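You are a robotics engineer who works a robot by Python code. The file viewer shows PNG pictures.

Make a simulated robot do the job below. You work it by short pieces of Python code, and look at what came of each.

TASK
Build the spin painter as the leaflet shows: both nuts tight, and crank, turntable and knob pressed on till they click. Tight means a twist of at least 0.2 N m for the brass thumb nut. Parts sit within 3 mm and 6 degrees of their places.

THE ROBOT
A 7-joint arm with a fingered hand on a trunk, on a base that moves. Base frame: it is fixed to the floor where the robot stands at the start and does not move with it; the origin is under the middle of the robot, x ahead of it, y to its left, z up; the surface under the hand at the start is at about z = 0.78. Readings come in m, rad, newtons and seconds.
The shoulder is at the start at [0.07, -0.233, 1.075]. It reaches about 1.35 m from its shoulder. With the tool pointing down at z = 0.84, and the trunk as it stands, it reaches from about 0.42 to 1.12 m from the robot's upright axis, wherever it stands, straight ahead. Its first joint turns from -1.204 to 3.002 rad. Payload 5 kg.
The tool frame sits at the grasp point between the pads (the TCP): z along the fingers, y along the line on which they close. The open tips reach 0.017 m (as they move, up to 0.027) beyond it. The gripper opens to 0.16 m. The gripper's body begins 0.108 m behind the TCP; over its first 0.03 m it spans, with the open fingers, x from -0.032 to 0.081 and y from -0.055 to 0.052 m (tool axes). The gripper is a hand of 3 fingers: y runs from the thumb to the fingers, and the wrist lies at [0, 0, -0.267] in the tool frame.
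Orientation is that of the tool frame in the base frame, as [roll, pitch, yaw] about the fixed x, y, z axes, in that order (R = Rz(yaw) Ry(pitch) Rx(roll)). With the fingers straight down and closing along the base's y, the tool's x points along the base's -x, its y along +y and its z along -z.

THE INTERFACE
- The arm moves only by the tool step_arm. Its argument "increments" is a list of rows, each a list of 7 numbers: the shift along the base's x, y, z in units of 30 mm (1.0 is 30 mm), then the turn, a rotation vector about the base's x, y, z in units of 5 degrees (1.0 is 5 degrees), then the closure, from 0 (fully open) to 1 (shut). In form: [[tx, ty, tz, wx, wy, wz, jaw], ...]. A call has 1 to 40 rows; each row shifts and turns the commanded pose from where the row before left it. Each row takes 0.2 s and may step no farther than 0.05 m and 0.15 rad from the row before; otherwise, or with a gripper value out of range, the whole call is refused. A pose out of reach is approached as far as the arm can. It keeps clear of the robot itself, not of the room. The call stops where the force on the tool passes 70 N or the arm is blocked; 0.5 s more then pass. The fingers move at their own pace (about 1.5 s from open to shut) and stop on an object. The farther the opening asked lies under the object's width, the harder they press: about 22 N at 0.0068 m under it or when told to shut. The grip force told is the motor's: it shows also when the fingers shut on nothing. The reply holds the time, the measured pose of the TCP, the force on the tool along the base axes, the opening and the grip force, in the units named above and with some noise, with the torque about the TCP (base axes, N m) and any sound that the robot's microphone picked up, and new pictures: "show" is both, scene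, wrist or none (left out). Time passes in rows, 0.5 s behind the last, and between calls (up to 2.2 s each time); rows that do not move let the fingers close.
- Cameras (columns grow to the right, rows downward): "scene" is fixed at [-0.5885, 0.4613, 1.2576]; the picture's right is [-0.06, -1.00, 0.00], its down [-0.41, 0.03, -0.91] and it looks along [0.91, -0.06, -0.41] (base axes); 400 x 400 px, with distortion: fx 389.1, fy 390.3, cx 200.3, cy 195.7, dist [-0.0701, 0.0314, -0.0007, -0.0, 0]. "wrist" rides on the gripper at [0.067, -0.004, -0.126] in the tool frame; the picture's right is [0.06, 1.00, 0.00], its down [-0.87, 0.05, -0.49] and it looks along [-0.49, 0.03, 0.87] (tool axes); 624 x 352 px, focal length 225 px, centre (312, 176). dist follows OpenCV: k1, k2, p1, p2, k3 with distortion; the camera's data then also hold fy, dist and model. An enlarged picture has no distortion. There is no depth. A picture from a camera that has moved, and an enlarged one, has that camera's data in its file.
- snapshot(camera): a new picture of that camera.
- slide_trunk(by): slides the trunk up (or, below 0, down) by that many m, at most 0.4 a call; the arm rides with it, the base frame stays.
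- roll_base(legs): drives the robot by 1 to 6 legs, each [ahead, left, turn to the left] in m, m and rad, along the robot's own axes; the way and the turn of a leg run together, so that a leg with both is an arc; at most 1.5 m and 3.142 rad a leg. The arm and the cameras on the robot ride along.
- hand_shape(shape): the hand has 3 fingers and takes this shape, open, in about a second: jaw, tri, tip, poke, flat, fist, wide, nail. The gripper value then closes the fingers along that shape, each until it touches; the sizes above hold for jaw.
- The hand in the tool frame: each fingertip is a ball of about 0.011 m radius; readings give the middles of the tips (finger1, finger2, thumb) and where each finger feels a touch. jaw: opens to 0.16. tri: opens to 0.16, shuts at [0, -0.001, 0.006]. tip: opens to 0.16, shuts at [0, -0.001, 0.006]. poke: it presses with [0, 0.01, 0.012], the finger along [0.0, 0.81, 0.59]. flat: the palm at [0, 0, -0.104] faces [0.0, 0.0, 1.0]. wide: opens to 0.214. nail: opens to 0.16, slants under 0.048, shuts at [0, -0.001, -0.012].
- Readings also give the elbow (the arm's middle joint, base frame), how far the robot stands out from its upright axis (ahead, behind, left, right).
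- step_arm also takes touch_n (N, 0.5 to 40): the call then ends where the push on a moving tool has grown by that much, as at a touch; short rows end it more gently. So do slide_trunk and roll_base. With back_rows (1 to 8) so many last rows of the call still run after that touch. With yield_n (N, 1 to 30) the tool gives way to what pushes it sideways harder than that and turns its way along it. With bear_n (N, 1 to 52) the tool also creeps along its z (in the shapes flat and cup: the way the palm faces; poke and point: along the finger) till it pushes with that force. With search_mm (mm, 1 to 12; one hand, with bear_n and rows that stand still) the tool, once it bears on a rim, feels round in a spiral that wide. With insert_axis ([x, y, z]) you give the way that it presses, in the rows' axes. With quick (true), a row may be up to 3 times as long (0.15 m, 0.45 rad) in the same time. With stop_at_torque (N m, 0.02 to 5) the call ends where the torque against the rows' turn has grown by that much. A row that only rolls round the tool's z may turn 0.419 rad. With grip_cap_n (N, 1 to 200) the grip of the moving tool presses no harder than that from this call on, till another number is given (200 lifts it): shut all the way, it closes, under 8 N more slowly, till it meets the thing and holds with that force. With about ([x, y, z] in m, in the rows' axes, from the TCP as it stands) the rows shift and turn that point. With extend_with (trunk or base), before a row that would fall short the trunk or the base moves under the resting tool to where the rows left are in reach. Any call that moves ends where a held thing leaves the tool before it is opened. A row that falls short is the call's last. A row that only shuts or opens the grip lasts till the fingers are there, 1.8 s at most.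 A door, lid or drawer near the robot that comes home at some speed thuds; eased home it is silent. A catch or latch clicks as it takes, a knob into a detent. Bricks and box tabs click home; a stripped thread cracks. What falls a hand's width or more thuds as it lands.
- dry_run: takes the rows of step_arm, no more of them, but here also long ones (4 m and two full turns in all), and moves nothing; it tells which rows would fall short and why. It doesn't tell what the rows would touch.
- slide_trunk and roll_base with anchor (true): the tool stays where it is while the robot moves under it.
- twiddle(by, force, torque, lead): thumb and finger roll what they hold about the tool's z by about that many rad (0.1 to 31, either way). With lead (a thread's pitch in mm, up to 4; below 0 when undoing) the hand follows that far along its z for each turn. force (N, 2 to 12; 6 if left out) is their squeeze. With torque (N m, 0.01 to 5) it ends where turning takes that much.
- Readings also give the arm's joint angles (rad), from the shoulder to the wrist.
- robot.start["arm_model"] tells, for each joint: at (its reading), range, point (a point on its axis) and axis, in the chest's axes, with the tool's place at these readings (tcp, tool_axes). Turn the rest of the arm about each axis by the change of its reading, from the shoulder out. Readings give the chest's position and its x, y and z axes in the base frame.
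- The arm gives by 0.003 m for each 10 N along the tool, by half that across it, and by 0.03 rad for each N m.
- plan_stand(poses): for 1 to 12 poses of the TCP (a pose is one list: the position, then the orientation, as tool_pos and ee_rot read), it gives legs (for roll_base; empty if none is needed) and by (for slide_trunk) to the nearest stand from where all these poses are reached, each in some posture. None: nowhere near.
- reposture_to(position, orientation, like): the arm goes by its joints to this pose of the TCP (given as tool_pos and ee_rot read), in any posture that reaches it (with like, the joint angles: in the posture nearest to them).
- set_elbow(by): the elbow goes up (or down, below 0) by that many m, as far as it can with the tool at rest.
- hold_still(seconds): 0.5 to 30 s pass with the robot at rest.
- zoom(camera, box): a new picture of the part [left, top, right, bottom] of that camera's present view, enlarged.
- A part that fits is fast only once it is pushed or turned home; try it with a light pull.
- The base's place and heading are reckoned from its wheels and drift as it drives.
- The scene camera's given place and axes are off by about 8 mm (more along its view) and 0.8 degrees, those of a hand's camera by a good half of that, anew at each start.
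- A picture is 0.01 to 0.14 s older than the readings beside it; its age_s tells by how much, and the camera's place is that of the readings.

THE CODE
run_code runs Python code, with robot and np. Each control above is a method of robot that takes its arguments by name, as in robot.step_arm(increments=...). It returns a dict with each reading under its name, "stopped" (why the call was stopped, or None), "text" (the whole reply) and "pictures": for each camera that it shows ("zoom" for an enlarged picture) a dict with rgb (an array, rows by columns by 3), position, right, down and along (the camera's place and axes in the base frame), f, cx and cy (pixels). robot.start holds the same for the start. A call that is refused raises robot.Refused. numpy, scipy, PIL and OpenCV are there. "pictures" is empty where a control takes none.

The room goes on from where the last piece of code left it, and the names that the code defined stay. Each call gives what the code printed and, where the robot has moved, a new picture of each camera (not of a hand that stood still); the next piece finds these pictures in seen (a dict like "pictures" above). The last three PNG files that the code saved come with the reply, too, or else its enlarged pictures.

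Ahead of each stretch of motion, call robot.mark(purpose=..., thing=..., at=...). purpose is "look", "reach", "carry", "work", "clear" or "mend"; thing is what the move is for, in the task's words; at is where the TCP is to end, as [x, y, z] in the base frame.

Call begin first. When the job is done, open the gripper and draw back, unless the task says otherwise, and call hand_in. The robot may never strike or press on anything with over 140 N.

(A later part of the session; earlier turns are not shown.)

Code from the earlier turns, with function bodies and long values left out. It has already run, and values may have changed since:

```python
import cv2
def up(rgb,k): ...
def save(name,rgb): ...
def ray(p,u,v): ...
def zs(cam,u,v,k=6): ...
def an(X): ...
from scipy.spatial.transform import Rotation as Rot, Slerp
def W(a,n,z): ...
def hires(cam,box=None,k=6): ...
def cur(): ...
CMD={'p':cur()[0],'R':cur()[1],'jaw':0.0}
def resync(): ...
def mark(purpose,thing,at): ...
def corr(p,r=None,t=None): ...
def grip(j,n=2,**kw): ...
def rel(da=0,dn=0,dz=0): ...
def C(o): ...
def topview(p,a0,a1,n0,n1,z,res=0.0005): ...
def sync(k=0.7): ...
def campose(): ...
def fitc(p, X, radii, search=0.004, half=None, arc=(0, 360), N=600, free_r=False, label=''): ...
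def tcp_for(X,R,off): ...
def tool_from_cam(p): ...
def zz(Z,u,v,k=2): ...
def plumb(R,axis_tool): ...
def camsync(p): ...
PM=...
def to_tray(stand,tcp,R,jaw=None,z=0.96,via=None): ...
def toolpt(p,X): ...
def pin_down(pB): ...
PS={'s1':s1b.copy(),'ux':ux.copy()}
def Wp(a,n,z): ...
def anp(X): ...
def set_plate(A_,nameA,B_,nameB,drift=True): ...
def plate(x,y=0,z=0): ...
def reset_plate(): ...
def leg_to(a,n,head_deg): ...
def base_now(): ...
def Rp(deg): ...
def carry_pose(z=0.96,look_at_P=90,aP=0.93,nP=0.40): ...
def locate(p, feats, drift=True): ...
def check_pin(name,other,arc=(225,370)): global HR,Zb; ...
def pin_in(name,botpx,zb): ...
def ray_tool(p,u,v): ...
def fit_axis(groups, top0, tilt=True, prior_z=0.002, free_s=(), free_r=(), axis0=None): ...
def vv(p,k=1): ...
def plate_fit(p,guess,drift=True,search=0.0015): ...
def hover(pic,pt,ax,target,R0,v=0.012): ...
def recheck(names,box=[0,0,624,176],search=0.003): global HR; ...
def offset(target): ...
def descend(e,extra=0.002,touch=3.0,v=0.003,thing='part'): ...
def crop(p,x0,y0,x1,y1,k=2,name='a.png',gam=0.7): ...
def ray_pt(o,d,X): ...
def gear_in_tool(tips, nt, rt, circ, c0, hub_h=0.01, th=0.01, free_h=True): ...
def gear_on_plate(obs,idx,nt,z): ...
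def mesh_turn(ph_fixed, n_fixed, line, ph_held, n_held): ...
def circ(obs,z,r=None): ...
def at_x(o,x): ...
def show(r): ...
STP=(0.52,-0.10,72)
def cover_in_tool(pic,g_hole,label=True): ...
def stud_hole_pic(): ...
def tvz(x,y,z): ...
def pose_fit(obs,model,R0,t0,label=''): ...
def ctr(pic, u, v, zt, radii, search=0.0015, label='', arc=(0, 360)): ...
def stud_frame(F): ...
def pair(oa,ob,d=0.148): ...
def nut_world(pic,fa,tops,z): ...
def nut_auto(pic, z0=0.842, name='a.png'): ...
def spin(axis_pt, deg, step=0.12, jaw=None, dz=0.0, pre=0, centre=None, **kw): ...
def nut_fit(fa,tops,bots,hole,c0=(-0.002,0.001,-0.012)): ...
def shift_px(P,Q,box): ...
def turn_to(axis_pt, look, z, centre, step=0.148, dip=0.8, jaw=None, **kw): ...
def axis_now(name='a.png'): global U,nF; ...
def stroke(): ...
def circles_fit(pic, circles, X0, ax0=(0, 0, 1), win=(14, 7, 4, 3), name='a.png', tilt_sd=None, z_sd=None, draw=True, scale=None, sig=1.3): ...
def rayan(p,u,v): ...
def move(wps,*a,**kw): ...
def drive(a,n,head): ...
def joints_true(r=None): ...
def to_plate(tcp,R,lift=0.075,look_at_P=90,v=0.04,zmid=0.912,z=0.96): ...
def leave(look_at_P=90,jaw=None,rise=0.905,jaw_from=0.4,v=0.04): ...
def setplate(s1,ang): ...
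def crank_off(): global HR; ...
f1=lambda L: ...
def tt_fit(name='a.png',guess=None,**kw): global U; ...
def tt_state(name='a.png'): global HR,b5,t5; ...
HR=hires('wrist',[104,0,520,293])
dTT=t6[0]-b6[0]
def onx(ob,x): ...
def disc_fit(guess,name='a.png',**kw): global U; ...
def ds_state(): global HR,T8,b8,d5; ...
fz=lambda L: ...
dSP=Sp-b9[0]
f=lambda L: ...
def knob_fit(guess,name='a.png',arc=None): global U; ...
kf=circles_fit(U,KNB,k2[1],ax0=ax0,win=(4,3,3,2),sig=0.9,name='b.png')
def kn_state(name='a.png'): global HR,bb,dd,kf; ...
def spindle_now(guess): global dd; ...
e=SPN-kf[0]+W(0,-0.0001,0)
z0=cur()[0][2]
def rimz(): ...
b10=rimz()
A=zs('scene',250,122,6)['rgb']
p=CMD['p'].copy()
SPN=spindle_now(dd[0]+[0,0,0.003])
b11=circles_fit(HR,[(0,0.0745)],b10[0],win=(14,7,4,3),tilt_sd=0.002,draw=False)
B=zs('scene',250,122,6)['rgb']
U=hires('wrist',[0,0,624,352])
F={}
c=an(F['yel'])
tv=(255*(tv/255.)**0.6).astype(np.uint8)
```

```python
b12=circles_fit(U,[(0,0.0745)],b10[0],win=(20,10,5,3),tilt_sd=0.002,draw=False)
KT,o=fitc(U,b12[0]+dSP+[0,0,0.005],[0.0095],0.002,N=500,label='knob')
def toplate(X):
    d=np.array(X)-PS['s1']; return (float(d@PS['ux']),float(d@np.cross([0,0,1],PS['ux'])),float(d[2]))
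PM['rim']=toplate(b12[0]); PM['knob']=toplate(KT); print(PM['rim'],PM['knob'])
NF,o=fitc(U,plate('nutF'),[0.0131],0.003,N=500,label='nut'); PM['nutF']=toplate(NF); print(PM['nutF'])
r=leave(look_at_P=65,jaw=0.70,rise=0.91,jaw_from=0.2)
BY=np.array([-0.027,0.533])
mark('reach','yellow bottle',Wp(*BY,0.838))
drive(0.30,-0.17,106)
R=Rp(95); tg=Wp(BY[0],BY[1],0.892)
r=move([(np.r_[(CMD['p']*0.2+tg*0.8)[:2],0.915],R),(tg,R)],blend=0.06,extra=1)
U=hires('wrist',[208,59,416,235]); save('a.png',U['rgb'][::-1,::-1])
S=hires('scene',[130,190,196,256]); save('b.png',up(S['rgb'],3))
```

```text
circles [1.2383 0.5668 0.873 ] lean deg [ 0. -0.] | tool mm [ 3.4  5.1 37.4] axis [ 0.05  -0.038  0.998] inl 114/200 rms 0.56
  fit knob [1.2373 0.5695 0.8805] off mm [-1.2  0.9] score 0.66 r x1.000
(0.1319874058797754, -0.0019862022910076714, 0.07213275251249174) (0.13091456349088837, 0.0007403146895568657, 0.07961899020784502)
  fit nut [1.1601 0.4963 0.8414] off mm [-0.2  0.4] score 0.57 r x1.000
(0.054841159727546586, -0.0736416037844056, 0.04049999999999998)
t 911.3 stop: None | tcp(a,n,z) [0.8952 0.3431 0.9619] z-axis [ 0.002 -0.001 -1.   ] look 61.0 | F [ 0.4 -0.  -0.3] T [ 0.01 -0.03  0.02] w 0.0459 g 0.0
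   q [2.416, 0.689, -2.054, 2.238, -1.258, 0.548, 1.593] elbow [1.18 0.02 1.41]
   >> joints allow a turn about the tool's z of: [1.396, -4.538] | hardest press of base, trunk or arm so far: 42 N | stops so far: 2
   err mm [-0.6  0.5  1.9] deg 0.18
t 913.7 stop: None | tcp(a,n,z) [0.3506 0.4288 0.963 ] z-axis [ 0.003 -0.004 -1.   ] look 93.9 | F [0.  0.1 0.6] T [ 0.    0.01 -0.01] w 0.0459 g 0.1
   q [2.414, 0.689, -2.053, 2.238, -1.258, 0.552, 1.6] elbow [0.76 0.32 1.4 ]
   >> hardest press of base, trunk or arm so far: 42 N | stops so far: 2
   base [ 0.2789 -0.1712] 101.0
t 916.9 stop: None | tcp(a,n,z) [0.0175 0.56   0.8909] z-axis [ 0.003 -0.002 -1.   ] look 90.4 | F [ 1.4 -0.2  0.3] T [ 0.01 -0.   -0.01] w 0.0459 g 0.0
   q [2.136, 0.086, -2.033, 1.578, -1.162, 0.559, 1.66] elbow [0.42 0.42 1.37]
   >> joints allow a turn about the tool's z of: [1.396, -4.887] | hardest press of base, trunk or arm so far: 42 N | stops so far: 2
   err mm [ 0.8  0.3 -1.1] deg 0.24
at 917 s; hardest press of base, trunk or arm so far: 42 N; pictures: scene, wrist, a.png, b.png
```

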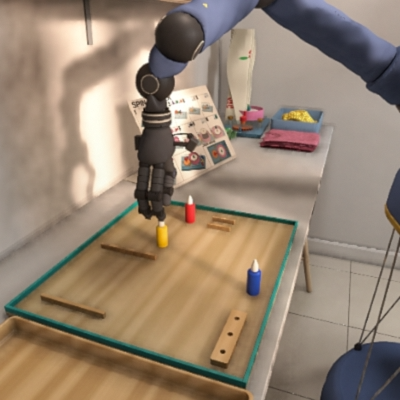

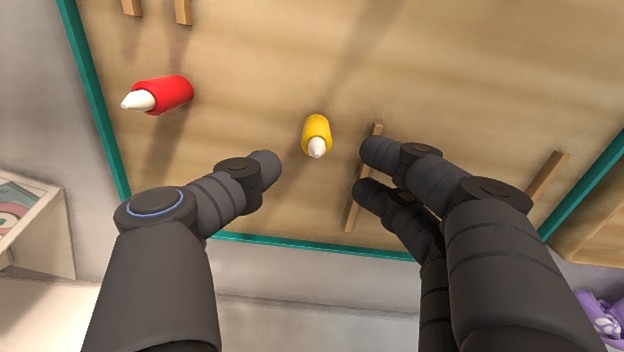

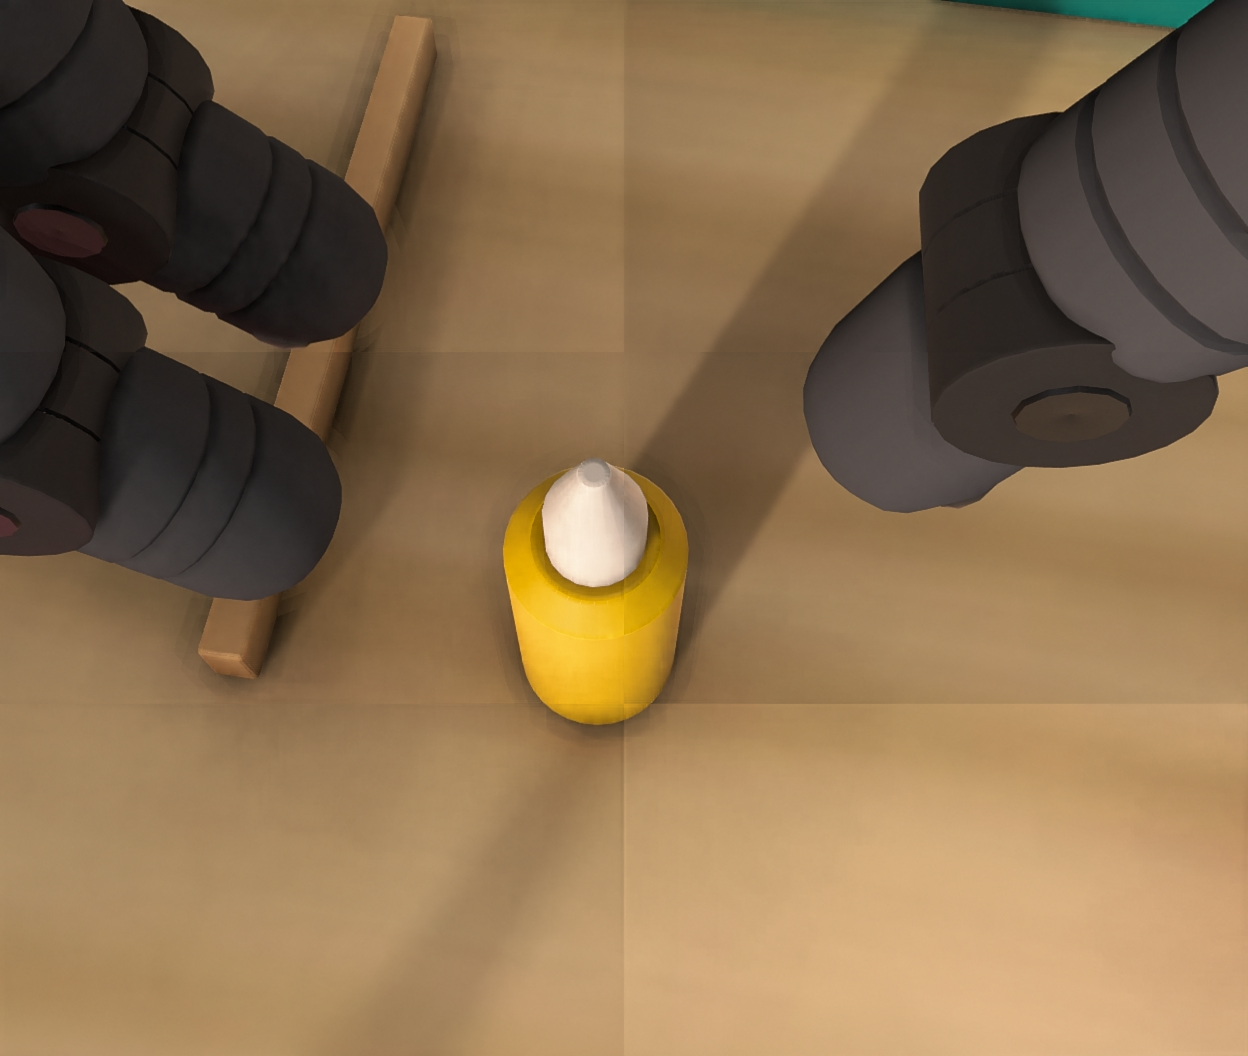

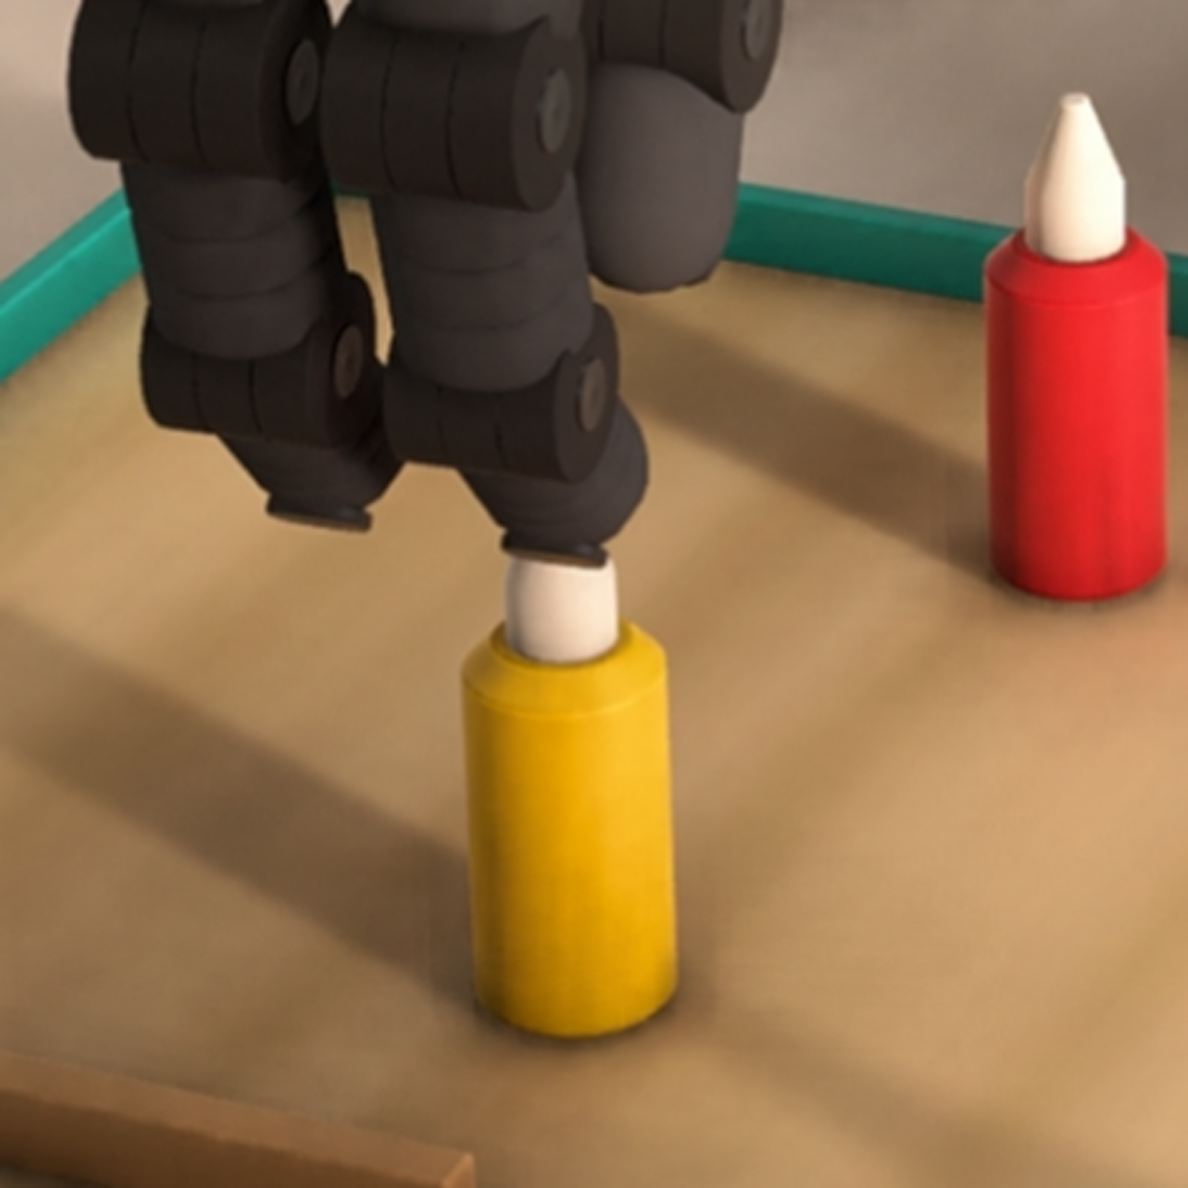

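```python
h,w=U['rgb'].shape[:2]; f=lambda L:[(U,w-1-u,h-1-v) for u,v in L]
sh=f([(503,550),(512,512),(540,482),(650,478),(678,510),(688,550),(676,594),(645,625),(597,638),(548,626),(514,594)])
ft=f([(528,680),(550,708),(597,724),(645,709),(668,682)]); tip=f([(593,473)])[0]
for z in (0.834,0.837,0.840):
    X,r_=circ(sh,z); Xb,_=circ(ft,0.7895,r_); o,d=C(tip); t=((X-o)[:2]@d[:2])/(d[:2]@d[:2])
    print(z,an(X),round(r_,4),'foot',an(Xb),'tip z',(o+t*d)[2].round(4))
save('a.png',up(np.ascontiguousarray(U['rgb'][::-1,::-1][430:750,450:750]),3))
```

```text
Traceback (most recent call last):
  File "code247", line 5, in <module>
    X,r_=circ(sh,z); Xb,_=circ(ft,0.7895,r_); o,d=C(tip); t=((X-o)[:2]@d[:2])/(d[:2]@d[:2])
                                              ^^^
ValueError: too many values to unpack (expected 2)
at 917 s; hardest press of base, trunk or arm so far: 42 N; pictures: none, as the robot has not moved
```

```python
for z in (0.834,0.837,0.840):
    X,r_=circ(sh,z); Xb,_=circ(ft,0.7895,r_); o,d=ray(*C(tip)); t=((X-o)[:2]@d[:2])/(d[:2]@d[:2])
    print(z,an(X),round(r_,4),'foot',an(Xb),'tip z',(o+t*d)[2].round(4))
save('a.png',up(np.ascontiguousarray(U['rgb'][::-1,::-1][430:750,450:750]),3))
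```

```text
0.834 [0.0182 0.5604 0.834 ] 0.0131 foot [0.0184 0.56   0.7895] tip z 0.8594
0.837 [0.0183 0.5593 0.837 ] 0.0129 foot [0.0184 0.5597 0.7895] tip z 0.862
0.84 [0.0184 0.5581 0.84  ] 0.0127 foot [0.0184 0.5594 0.7895] tip z 0.8646
at 917 s; hardest press of base, trunk or arm so far: 42 N; pictures: a.png
```

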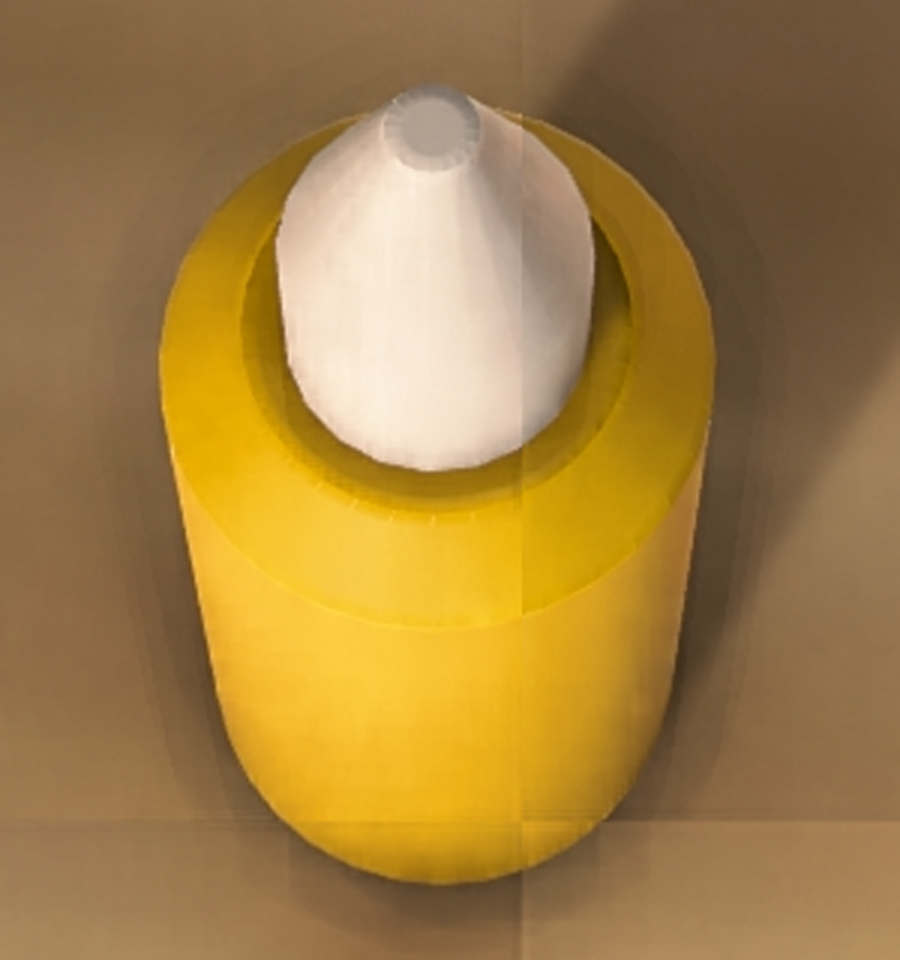

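```python
BOT=[(0.001,0.013),(0.047,0.013),(0.0515,0.0091),(0.072,0.002)]
Bp=W(0.0183,0.56,0.788)
bf=circles_fit(U,BOT,Bp,win=(4,3,2),sig=0.9,tilt_sd=0.002,name='b.png')
CMD['p'],CMD['R']=tool_from_cam(U)
R=Rp(95)*Rot.from_rotvec([np.radians(-1.8),0,0]); tg=tcp_for(np.r_[bf[0][:2],0.829],R,[0,0.005,0.005])
mark('reach','yellow bottle',tg)
r=move([(tg+[0,0,0.035],R),(tg,R)],v=0.016,blend=0.015,jaw=0.78,extra=1)
def bot_fit(guess,ax=(0,0,1),name='a.png',win=(10,6,4,3,2),**kw):
    global U,bf
    U=hires('wrist',[260,84,364,260]); bf=circles_fit(U,BOT,guess,ax0=ax,win=win,sig=0.9,name=name,**kw); print('  at grip height',((bf[2]-bf[3]*0.041)*1000).round(1)); return bf
bot_fit(bf[0],tilt_sd=0.004,win=(16,10,6,4,3,2))
```

```text
circles [0.0182 0.5603 0.7869] lean deg [ 0. -0.] | tool mm [ -1.2   0.6 103.3] axis [-0.001  0.004  1.   ] inl 163/259 rms 0.67
t 918.2 stop: None | tcp(a,n,z) [0.0222 0.5605 0.8325] z-axis [-0.035  0.    -0.999] look 89.9 | F [0.9 0.1 0.2] T [-0.05  0.04 -0.03] w 0.0353 g 0.1
   q [2.066, 0.119, -2.042, 1.625, -1.1, 0.459, 1.7] elbow [0.43 0.44 1.33]
   >> joints allow a turn about the tool's z of: [1.396, -4.887] | hardest press of base, trunk or arm so far: 42 N | stops so far: 2
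   err mm [-1.2  0.1 -1.3] deg 0.4
  circles [0.0169 0.5602 0.7875] lean deg [0. 0.] | tool mm [ 1.3  3.2 45.5] axis [ 0.    -0.035  0.999] inl 145/259 rms 0.69
  at grip height [1.3 4.7 4.5]
at 918 s; hardest press of base, trunk or arm so far: 42 N; pictures: scene, wrist, b.png, a.png
```

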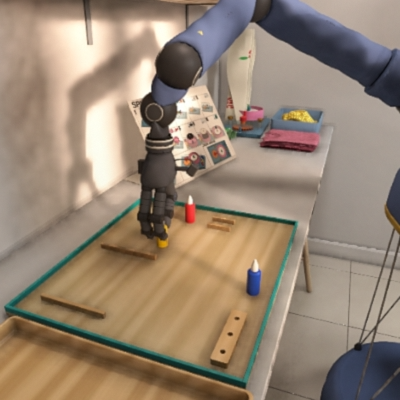

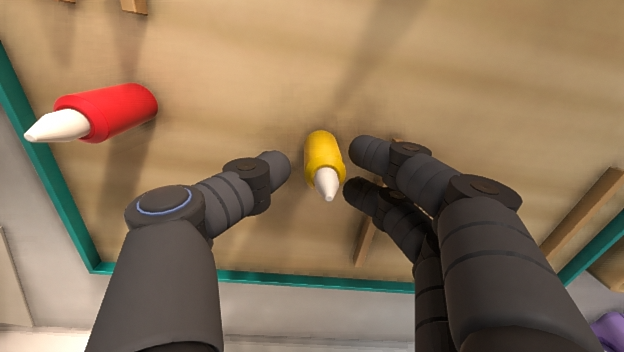

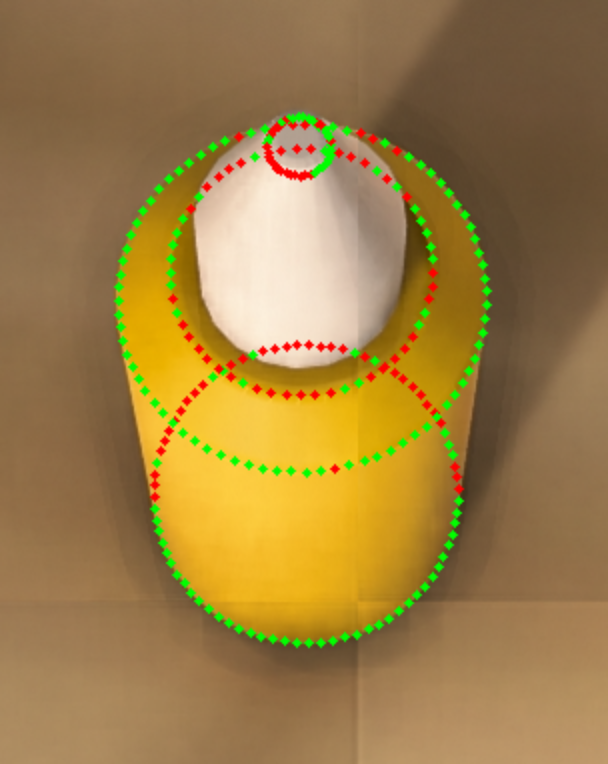

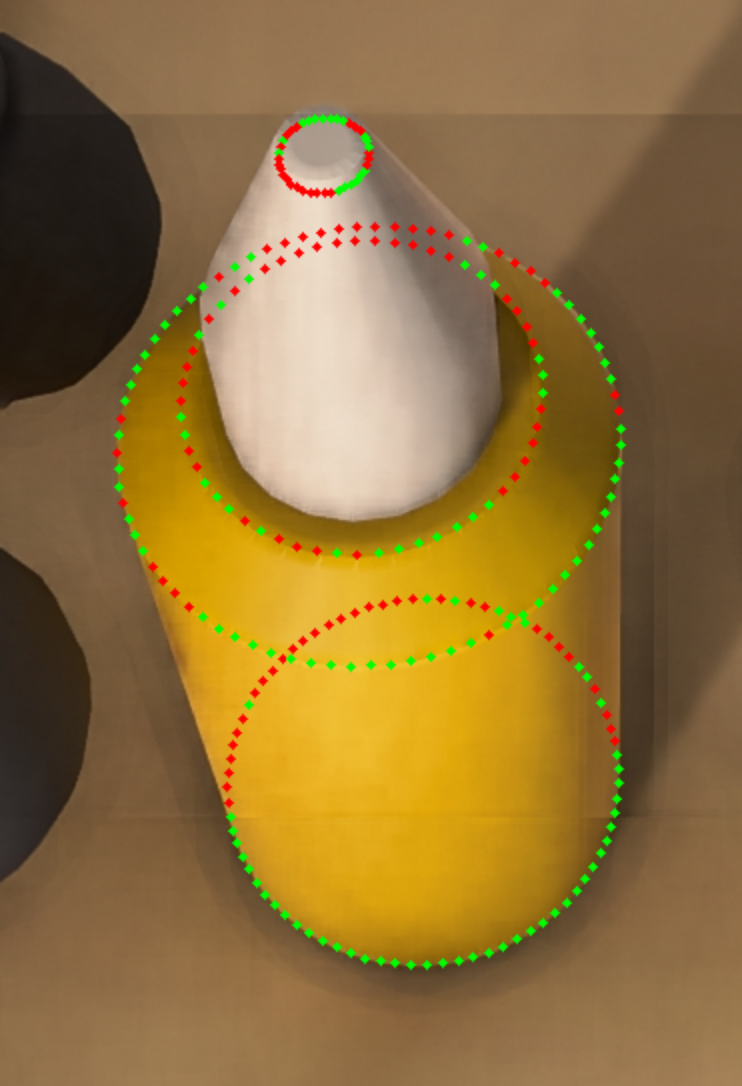

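```python
BOT=[(0.001,0.013),(0.047,0.013),(0.0515,0.0091),(0.0728,0.002)]
CMD['p'],CMD['R']=tool_from_cam(U)
sh=CMD['R'].apply([0.0012,0,0])*[1,1,0]
rows=[[*(sh/0.03),0,0,0,0.80]]+[[0,0,0,0,0,0,1.0]]*4
r=show(robot.step_arm(increments=[[float(x) for x in q] for q in rows],grip_cap_n=7)); CMD['jaw']=1.0; resync()
print([l for l in r['text'].split('\n') if l.startswith('fingertips')])
b_g=bot_fit(bf[0],name='b.png',win=(20,12,6,4,3,2))
mark('carry','yellow bottle',plate('yel',0,0.034))
r=move([(rel(0,0,0.025),None)],v=0.008,ease=False,check=False,extra=1,grip_cap_n=14)
tc,Rc=cur(); b_h=bot_fit(tc+Rc.apply(bf[2]),ax=Rc.apply(-bf[3]),win=(20,12,6,4,3,2))
```

```text
t 919.9 stop: None | tcp(a,n,z) [0.0218 0.5586 0.8342] z-axis [-0.037  0.001 -0.999] look 90.0 | F [ 0.4  0.1 -0.2] T [ 0.03 -0.01  0.  ] w 0.0167 g 6.6
   q [2.066, 0.12, -2.042, 1.628, -1.1, 0.457, 1.703] elbow [0.43 0.44 1.33]
   >> mean force: [0.2, -0.09, 0.11] | touch: [[0.0089, 0.0128, 0.006], [-0.0086, 0.0116, 0.0052], [-0.0003, -0.0093, 0.0044]] | joints allow a turn about the tool's z of: [1.396, -4.887] | hardest press of base, trunk or arm so far: 42 N | stops so far: 2
['fingertips: [[0.0145, 0.0194, 0.0057], [-0.0145, 0.019, 0.0058], [-0.0005, -0.019, 0.0047]]']
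  circles [0.0186 0.5579 0.7885] lean deg [-0.4  0.8] | tool mm [ 0.7  3.2 44.4] axis [ 0.016 -0.043  0.999] inl 163/259 rms 0.57
  at grip height [0.1 5.  3.5]
t 921.0 stop: None | tcp(a,n,z) [0.0223 0.5591 0.8595] z-axis [-0.037  0.001 -0.999] look 90.0 | F [-0.2 -0.4  0.2] T [-0.01  0.03  0.02] w 0.0174 g 13.7
   q [2.091, 0.124, -2.025, 1.621, -1.122, 0.483, 1.691] elbow [0.44 0.44 1.34]
   >> touch: [[0.009, 0.013, 0.005], [-0.0098, 0.0111, 0.005], [0.0, -0.0092, 0.0035]] | joints allow a turn about the tool's z of: [1.396, -4.887] | hardest press of base, trunk or arm so far: 42 N | stops so far: 2
   err mm [0.5 0.4 0.3] deg 0.0
  circles [0.0187 0.5594 0.8147] lean deg [-1. -0.] | tool mm [ 0.1  3.  44. ] axis [ 0.003 -0.052  0.999] inl 147/259 rms 0.59
  at grip height [0.  5.1 3.1]
at 921 s; hardest press of base, trunk or arm so far: 42 N; pictures: scene, wrist, b.png, a.png
```

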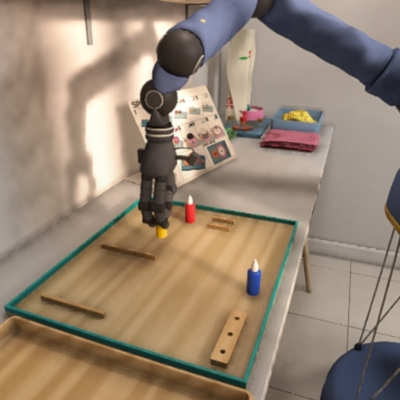

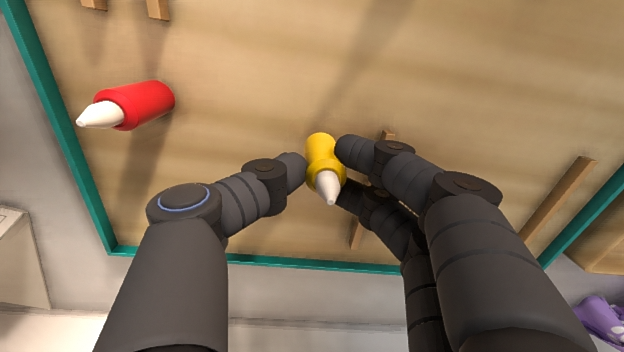

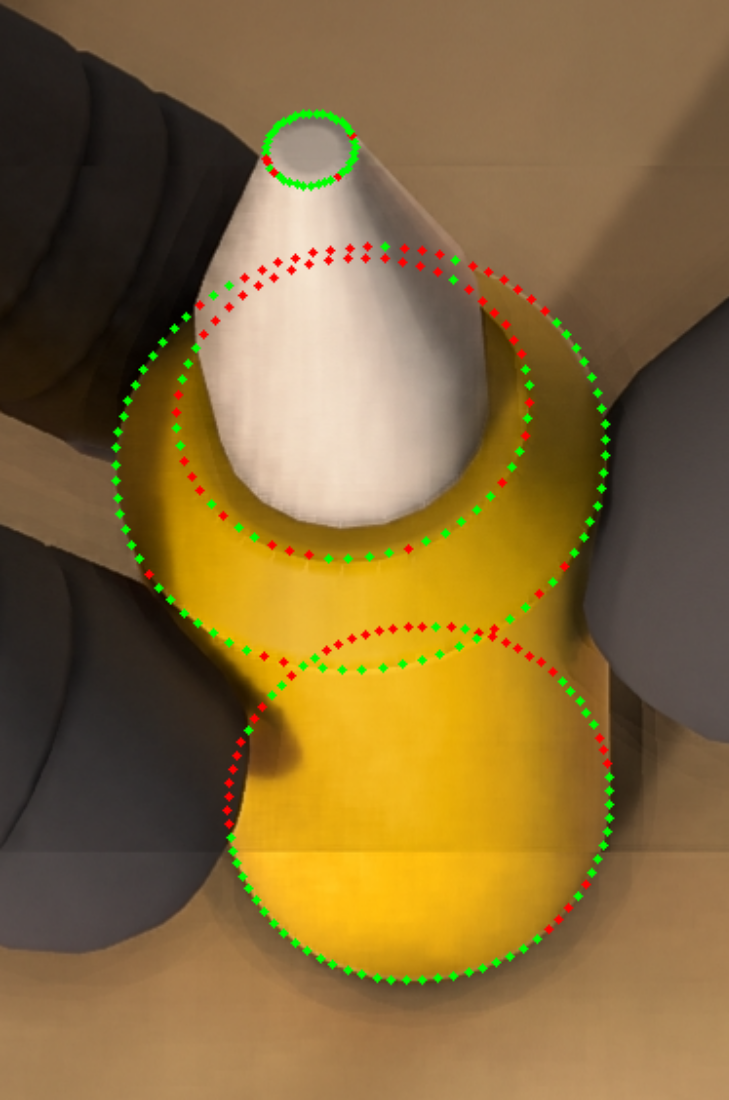

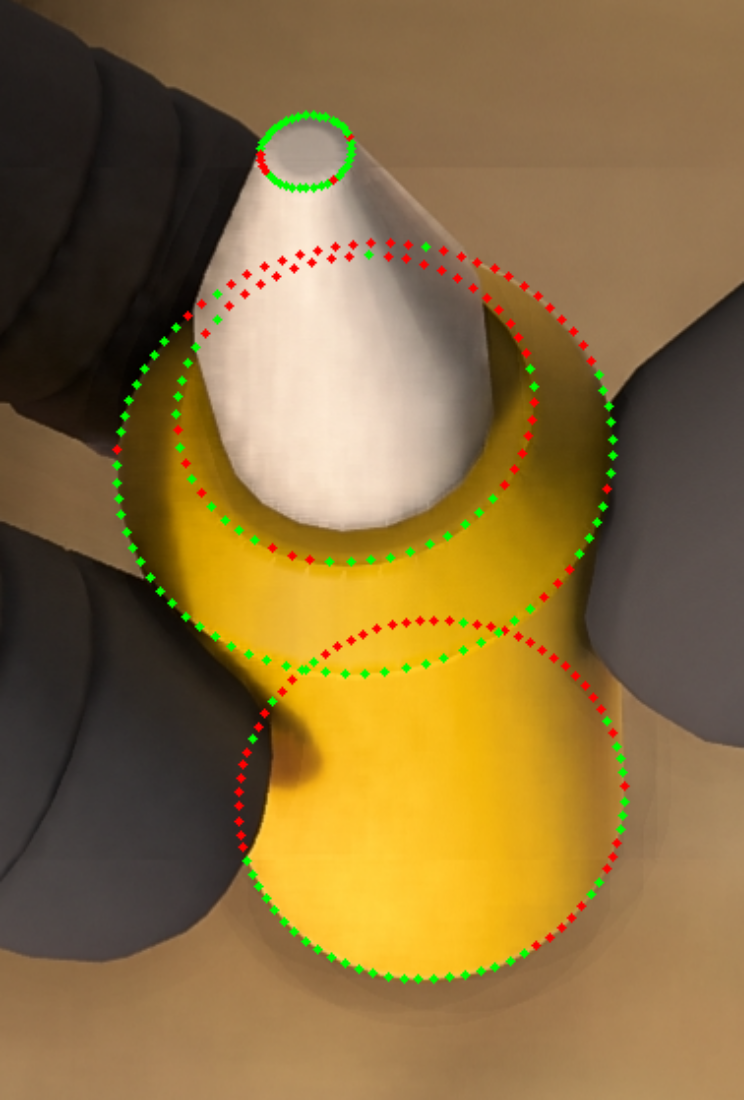

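```python
reset_plate(); bt_pt,bt_ax=bf[2],bf[3]
sync(); cp,cR=carry_pose(0.96,52)
r=move([(rel(0.005,-0.01,0.07),None),(cp,cR)],blend=0.07)
drive(*STP)
LY=-14; R=plumb(Rp(LY),bt_ax)
tg=tcp_for(plate('red',0,0.058),R,bt_pt); print(anp(tg))
r=move([(Wp(1.20,0.515,0.942),R),(Wp(1.285,0.565,0.925),R),(tg,R)],blend=0.05,v=0.035,extra=1)
print(joints_true().round(3)[3:5])
U2=hires('wrist',[0,0,624,352])
save('b.png',(255*(cv2.resize(U2['rgb'][::-1,::-1],(1400,790),interpolation=cv2.INTER_AREA)/255.)**0.75).astype(np.uint8))
tc,Rc=tool_from_cam(U2); b_h=bot_fit(tc+Rc.apply(bf[2]),ax=Rc.apply(-bf[3]),win=(14,8,4,3,2))
save('c.png',up(zs('scene',258,105,6)['rgb'],2))
```

```text
t 924.0 stop: None | tcp(a,n,z) [0.3472 0.4294 0.9574] z-axis [-0.002 -0.002 -1.   ] look 81.0 | F [-0.5  0.4  0.5] T [ 0.02  0.01 -0.01] w 0.0174 g 14.0
   q [2.436, 0.674, -2.089, 2.241, -1.215, 0.548, 1.84] elbow [0.75 0.31 1.42]
   >> touch: [[0.0088, 0.0128, 0.0049], [-0.0096, 0.0121, 0.0048], [0.0001, -0.0091, 0.004]] | joints allow a turn about the tool's z of: [1.047, -4.887] | hardest press of base, trunk or arm so far: 42 N | stops so far: 2
   err mm [-0.9  2.2 -2.6] deg 0.15
t 926.4 stop: None | tcp(a,n,z) [0.8998 0.343  0.9583] z-axis [-0.004 -0.    -1.   ] look 47.1 | F [ 0.  -0.3  0.5] T [-0.01 -0.02  0.01] w 0.0174 g 14.6
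   q [2.436, 0.674, -2.089, 2.243, -1.215, 0.548, 1.84] elbow [1.17 0.02 1.42]
   >> touch: [[0.009, 0.0125, 0.0049], [-0.01, 0.0128, 0.0049], [-0.0003, -0.0092, 0.0035]] | hardest press of base, trunk or arm so far: 42 N | stops so far: 2
   base [ 0.5058 -0.1184] 67.2
[1.2974 0.5912 0.9018]
t 930.8 stop: None | tcp(a,n,z) [1.343  0.508  0.9027] z-axis [ 0.021  0.049 -0.999] look -18.6 | F [ 0.   0.  -0.3] T [-0.   -0.02  0.  ] w 0.0174 g 13.2
   q [2.201, 0.709, -2.388, 1.285, -1.292, 0.52, 1.965] elbow [1.22 0.07 1.32]
   >> touch: [[0.0092, 0.0119, 0.0047], [-0.0108, 0.0118, 0.0046], [-0.0005, -0.0088, 0.0034]] | joints allow a turn about the tool's z of: [1.047, -4.887] | hardest press of base, trunk or arm so far: 42 N | stops so far: 2
   err mm [1.7 0.8 0.9] deg 0.19
[[1.218 0.142 1.313]
 [1.246 0.563 1.253]]
  circles [1.3444 0.5115 0.8584] lean deg [-0.3 -0.7] | tool mm [ 0.3  3.2 43.3] axis [ 0.003 -0.041  0.999] inl 152/259 rms 0.69
  at grip height [0.2 4.9 2.4]
at 931 s; hardest press of base, trunk or arm so far: 42 N; pictures: scene, wrist, b.png, a.png, c.png
```

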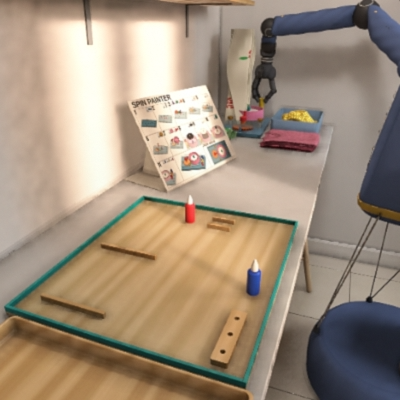

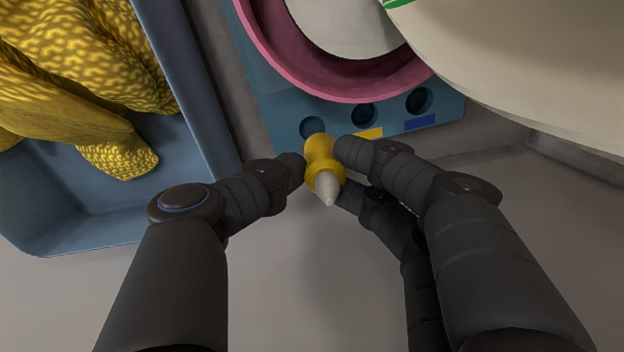

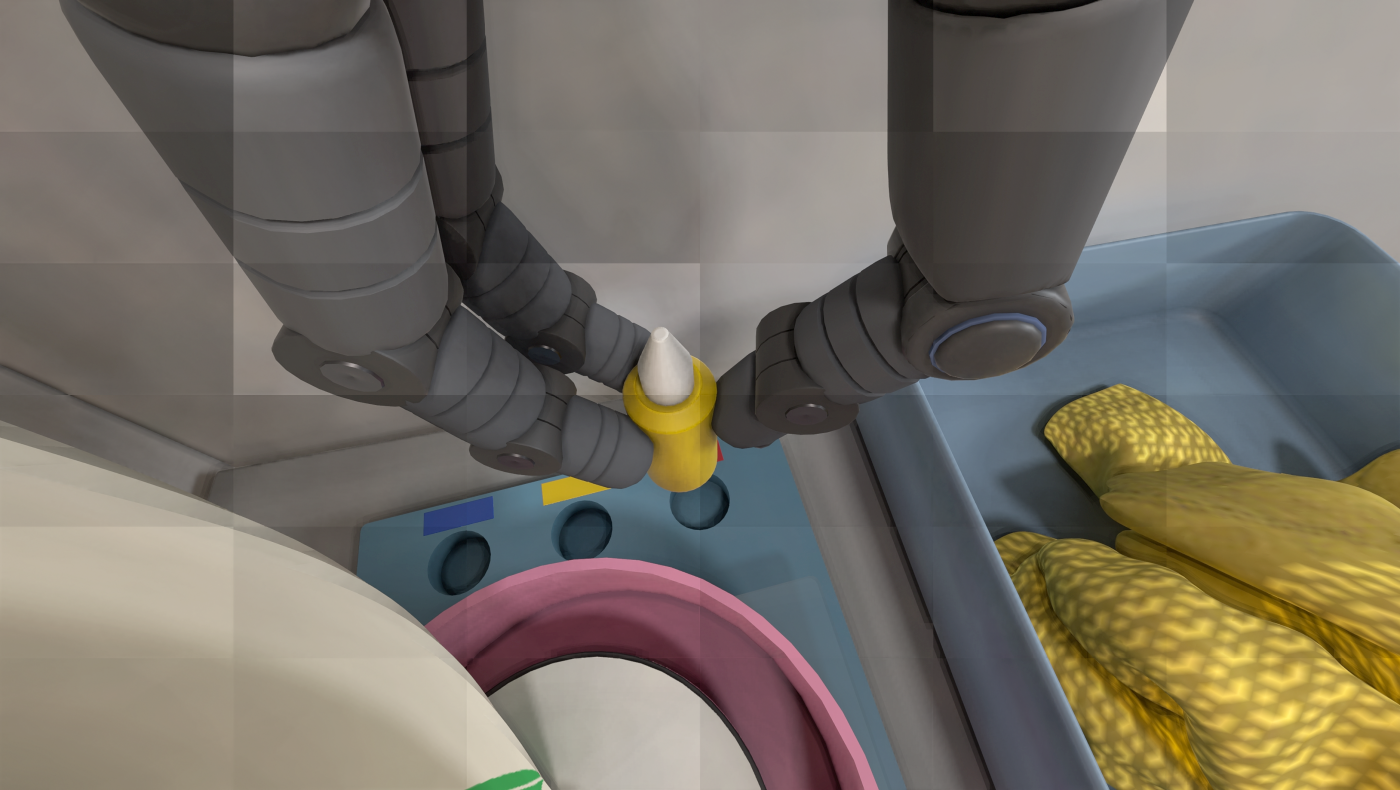

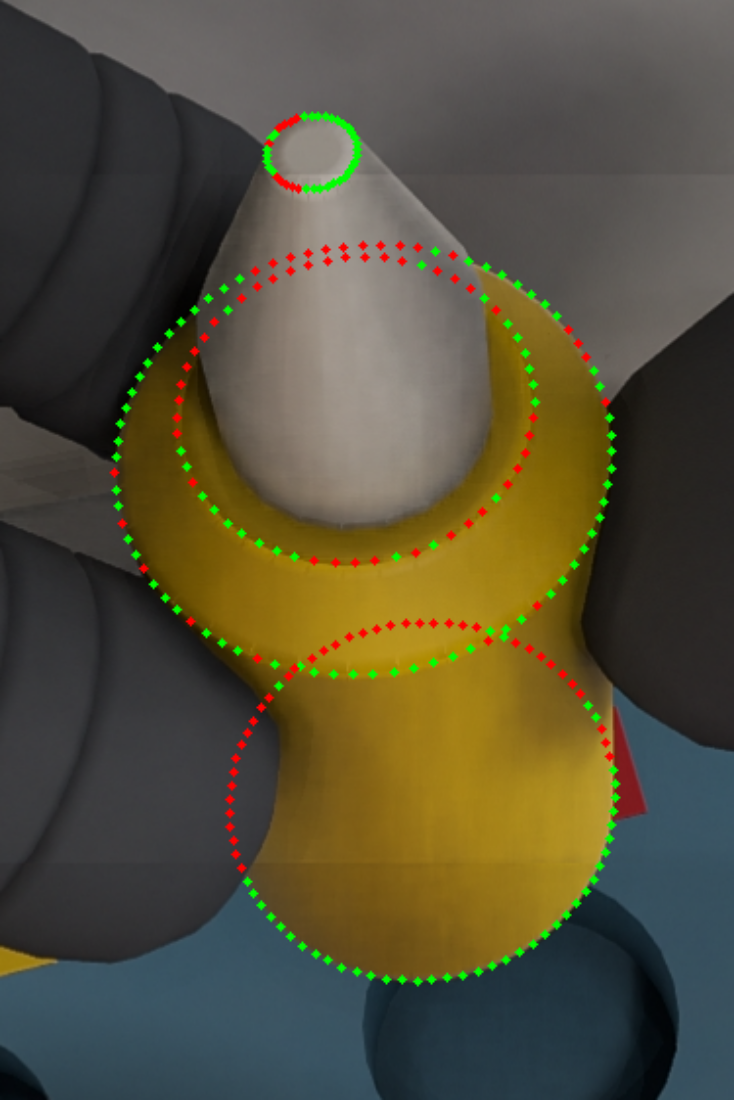

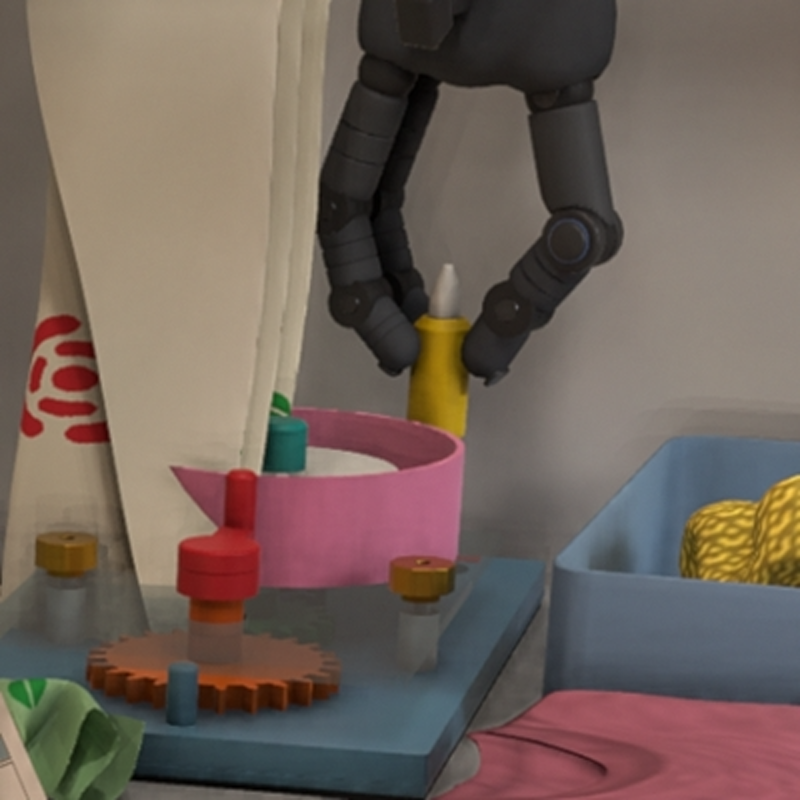

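```python
F={};O=[]
for k in ('red','yel','blue'): F[k],o=fitc(U2,plate(k),[0.0138],0.006,N=400,label=k); O.append(o)
save('a.png',np.hstack(O))
rim2=circles_fit(U2,[(0,0.0745)],plate('rim')+(F['yel']-plate('yel')),win=(14,7,4,3),tilt_sd=0.002,z_sd=0.001,name='b.png')
F['rim']=rim2[0]; locate(U2,F)
print('rim - yel',an(rim2[0]-F['yel'])*1000, 'model',an(plate('rim')-plate('yel'))*1000)
```

```text
fit red [1.347  0.5068 0.8   ] off mm [ 4.1 -5.3] score 0.71 r x1.000
  fit yel [1.3481 0.5614 0.8   ] off mm [ 4.3 -5.7] score 0.74 r x1.000
  fit blue [1.3491 0.616  0.8   ] off mm [ 4.4 -6.1] score 0.87 r x1.000
  circles [1.2422 0.5617 0.8723] lean deg [0. 0.] | tool mm [113.1  18.8  29.9] axis [ 0.003 -0.054  0.999] inl 64/200 rms 0.59
  plate s1 [1.1106 0.5662 0.8004] angle -1.14 res mm [0.33 0.12 0.34 0.28]
rim - yel [-105.942     0.3101   72.2707] model [-105.5312    0.1166   72.6328]
at 931 s; hardest press of base, trunk or arm so far: 42 N; pictures: a.png, b.png
```

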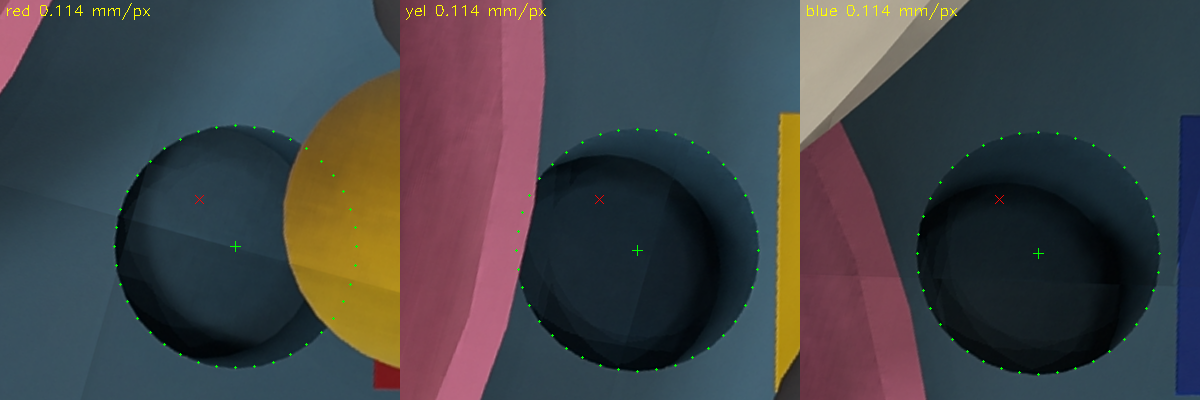

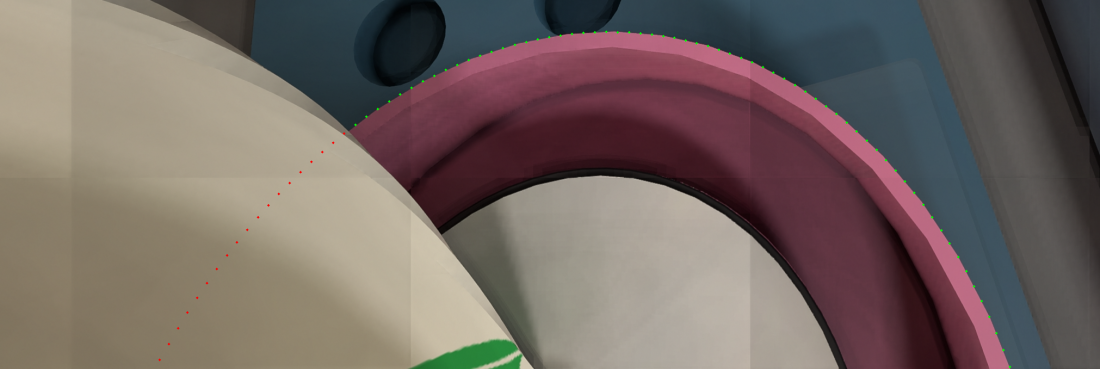

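```python
YH=F['yel'].copy(); dRimY=YH-rim2[0]
CMD['p'],CMD['R']=tool_from_cam(U); bt_pt=bf[2]+bf[3]*0.001; bt_ax=bf[3]; R=plumb(CMD['R'],bt_ax)
tg=tcp_for(YH+[0,0,0.004],R,bt_pt)
r=move([(np.r_[tg[:2],0.898],R),(tg,R)],blend=0.02,v=0.012,extra=1,touch_n=4)
HR=hires('wrist',[0,0,624,352])
save('b.png',(255*(cv2.resize(HR['rgb'][::-1,::-1],(1400,790),interpolation=cv2.INTER_AREA)/255.)**0.75).astype(np.uint8))
save('c.png',up(zs('scene',252,110,6)['rgb'],2))
tc,Rc=tool_from_cam(HR); print('by arm',(an(YH-(tc+Rc.apply(bt_pt)))*1000).round(1), 'by reading',(an(YH-(cur()[0]+cur()[1].apply(bt_pt)))*1000).round(1))
```

```text
t 935.2 stop: None | tcp(a,n,z) [1.3464 0.557  0.8488] z-axis [ 0.018  0.038 -0.999] look -18.7 | F [ 0.2  0.6 -0.9] T [-0.03  0.03  0.  ] w 0.0174 g 14.2
   q [2.08, 0.627, -2.379, 1.148, -1.243, 0.541, 1.955] elbow [1.2  0.13 1.28]
   >> touch: [[0.0088, 0.0132, 0.0051], [-0.0099, 0.0121, 0.0054], [0.0001, -0.0093, 0.0042]] | joints allow a turn about the tool's z of: [1.047, -4.887] | hardest press of base, trunk or arm so far: 42 N | stops so far: 2
   err mm [-0.3  0.4  0.6] deg 0.15
by arm [ 1.3 -0.3 -4.2] by reading [ 0.2 -0.4 -4.6]
at 935 s; hardest press of base, trunk or arm so far: 42 N; pictures: scene, wrist, b.png, c.png
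```

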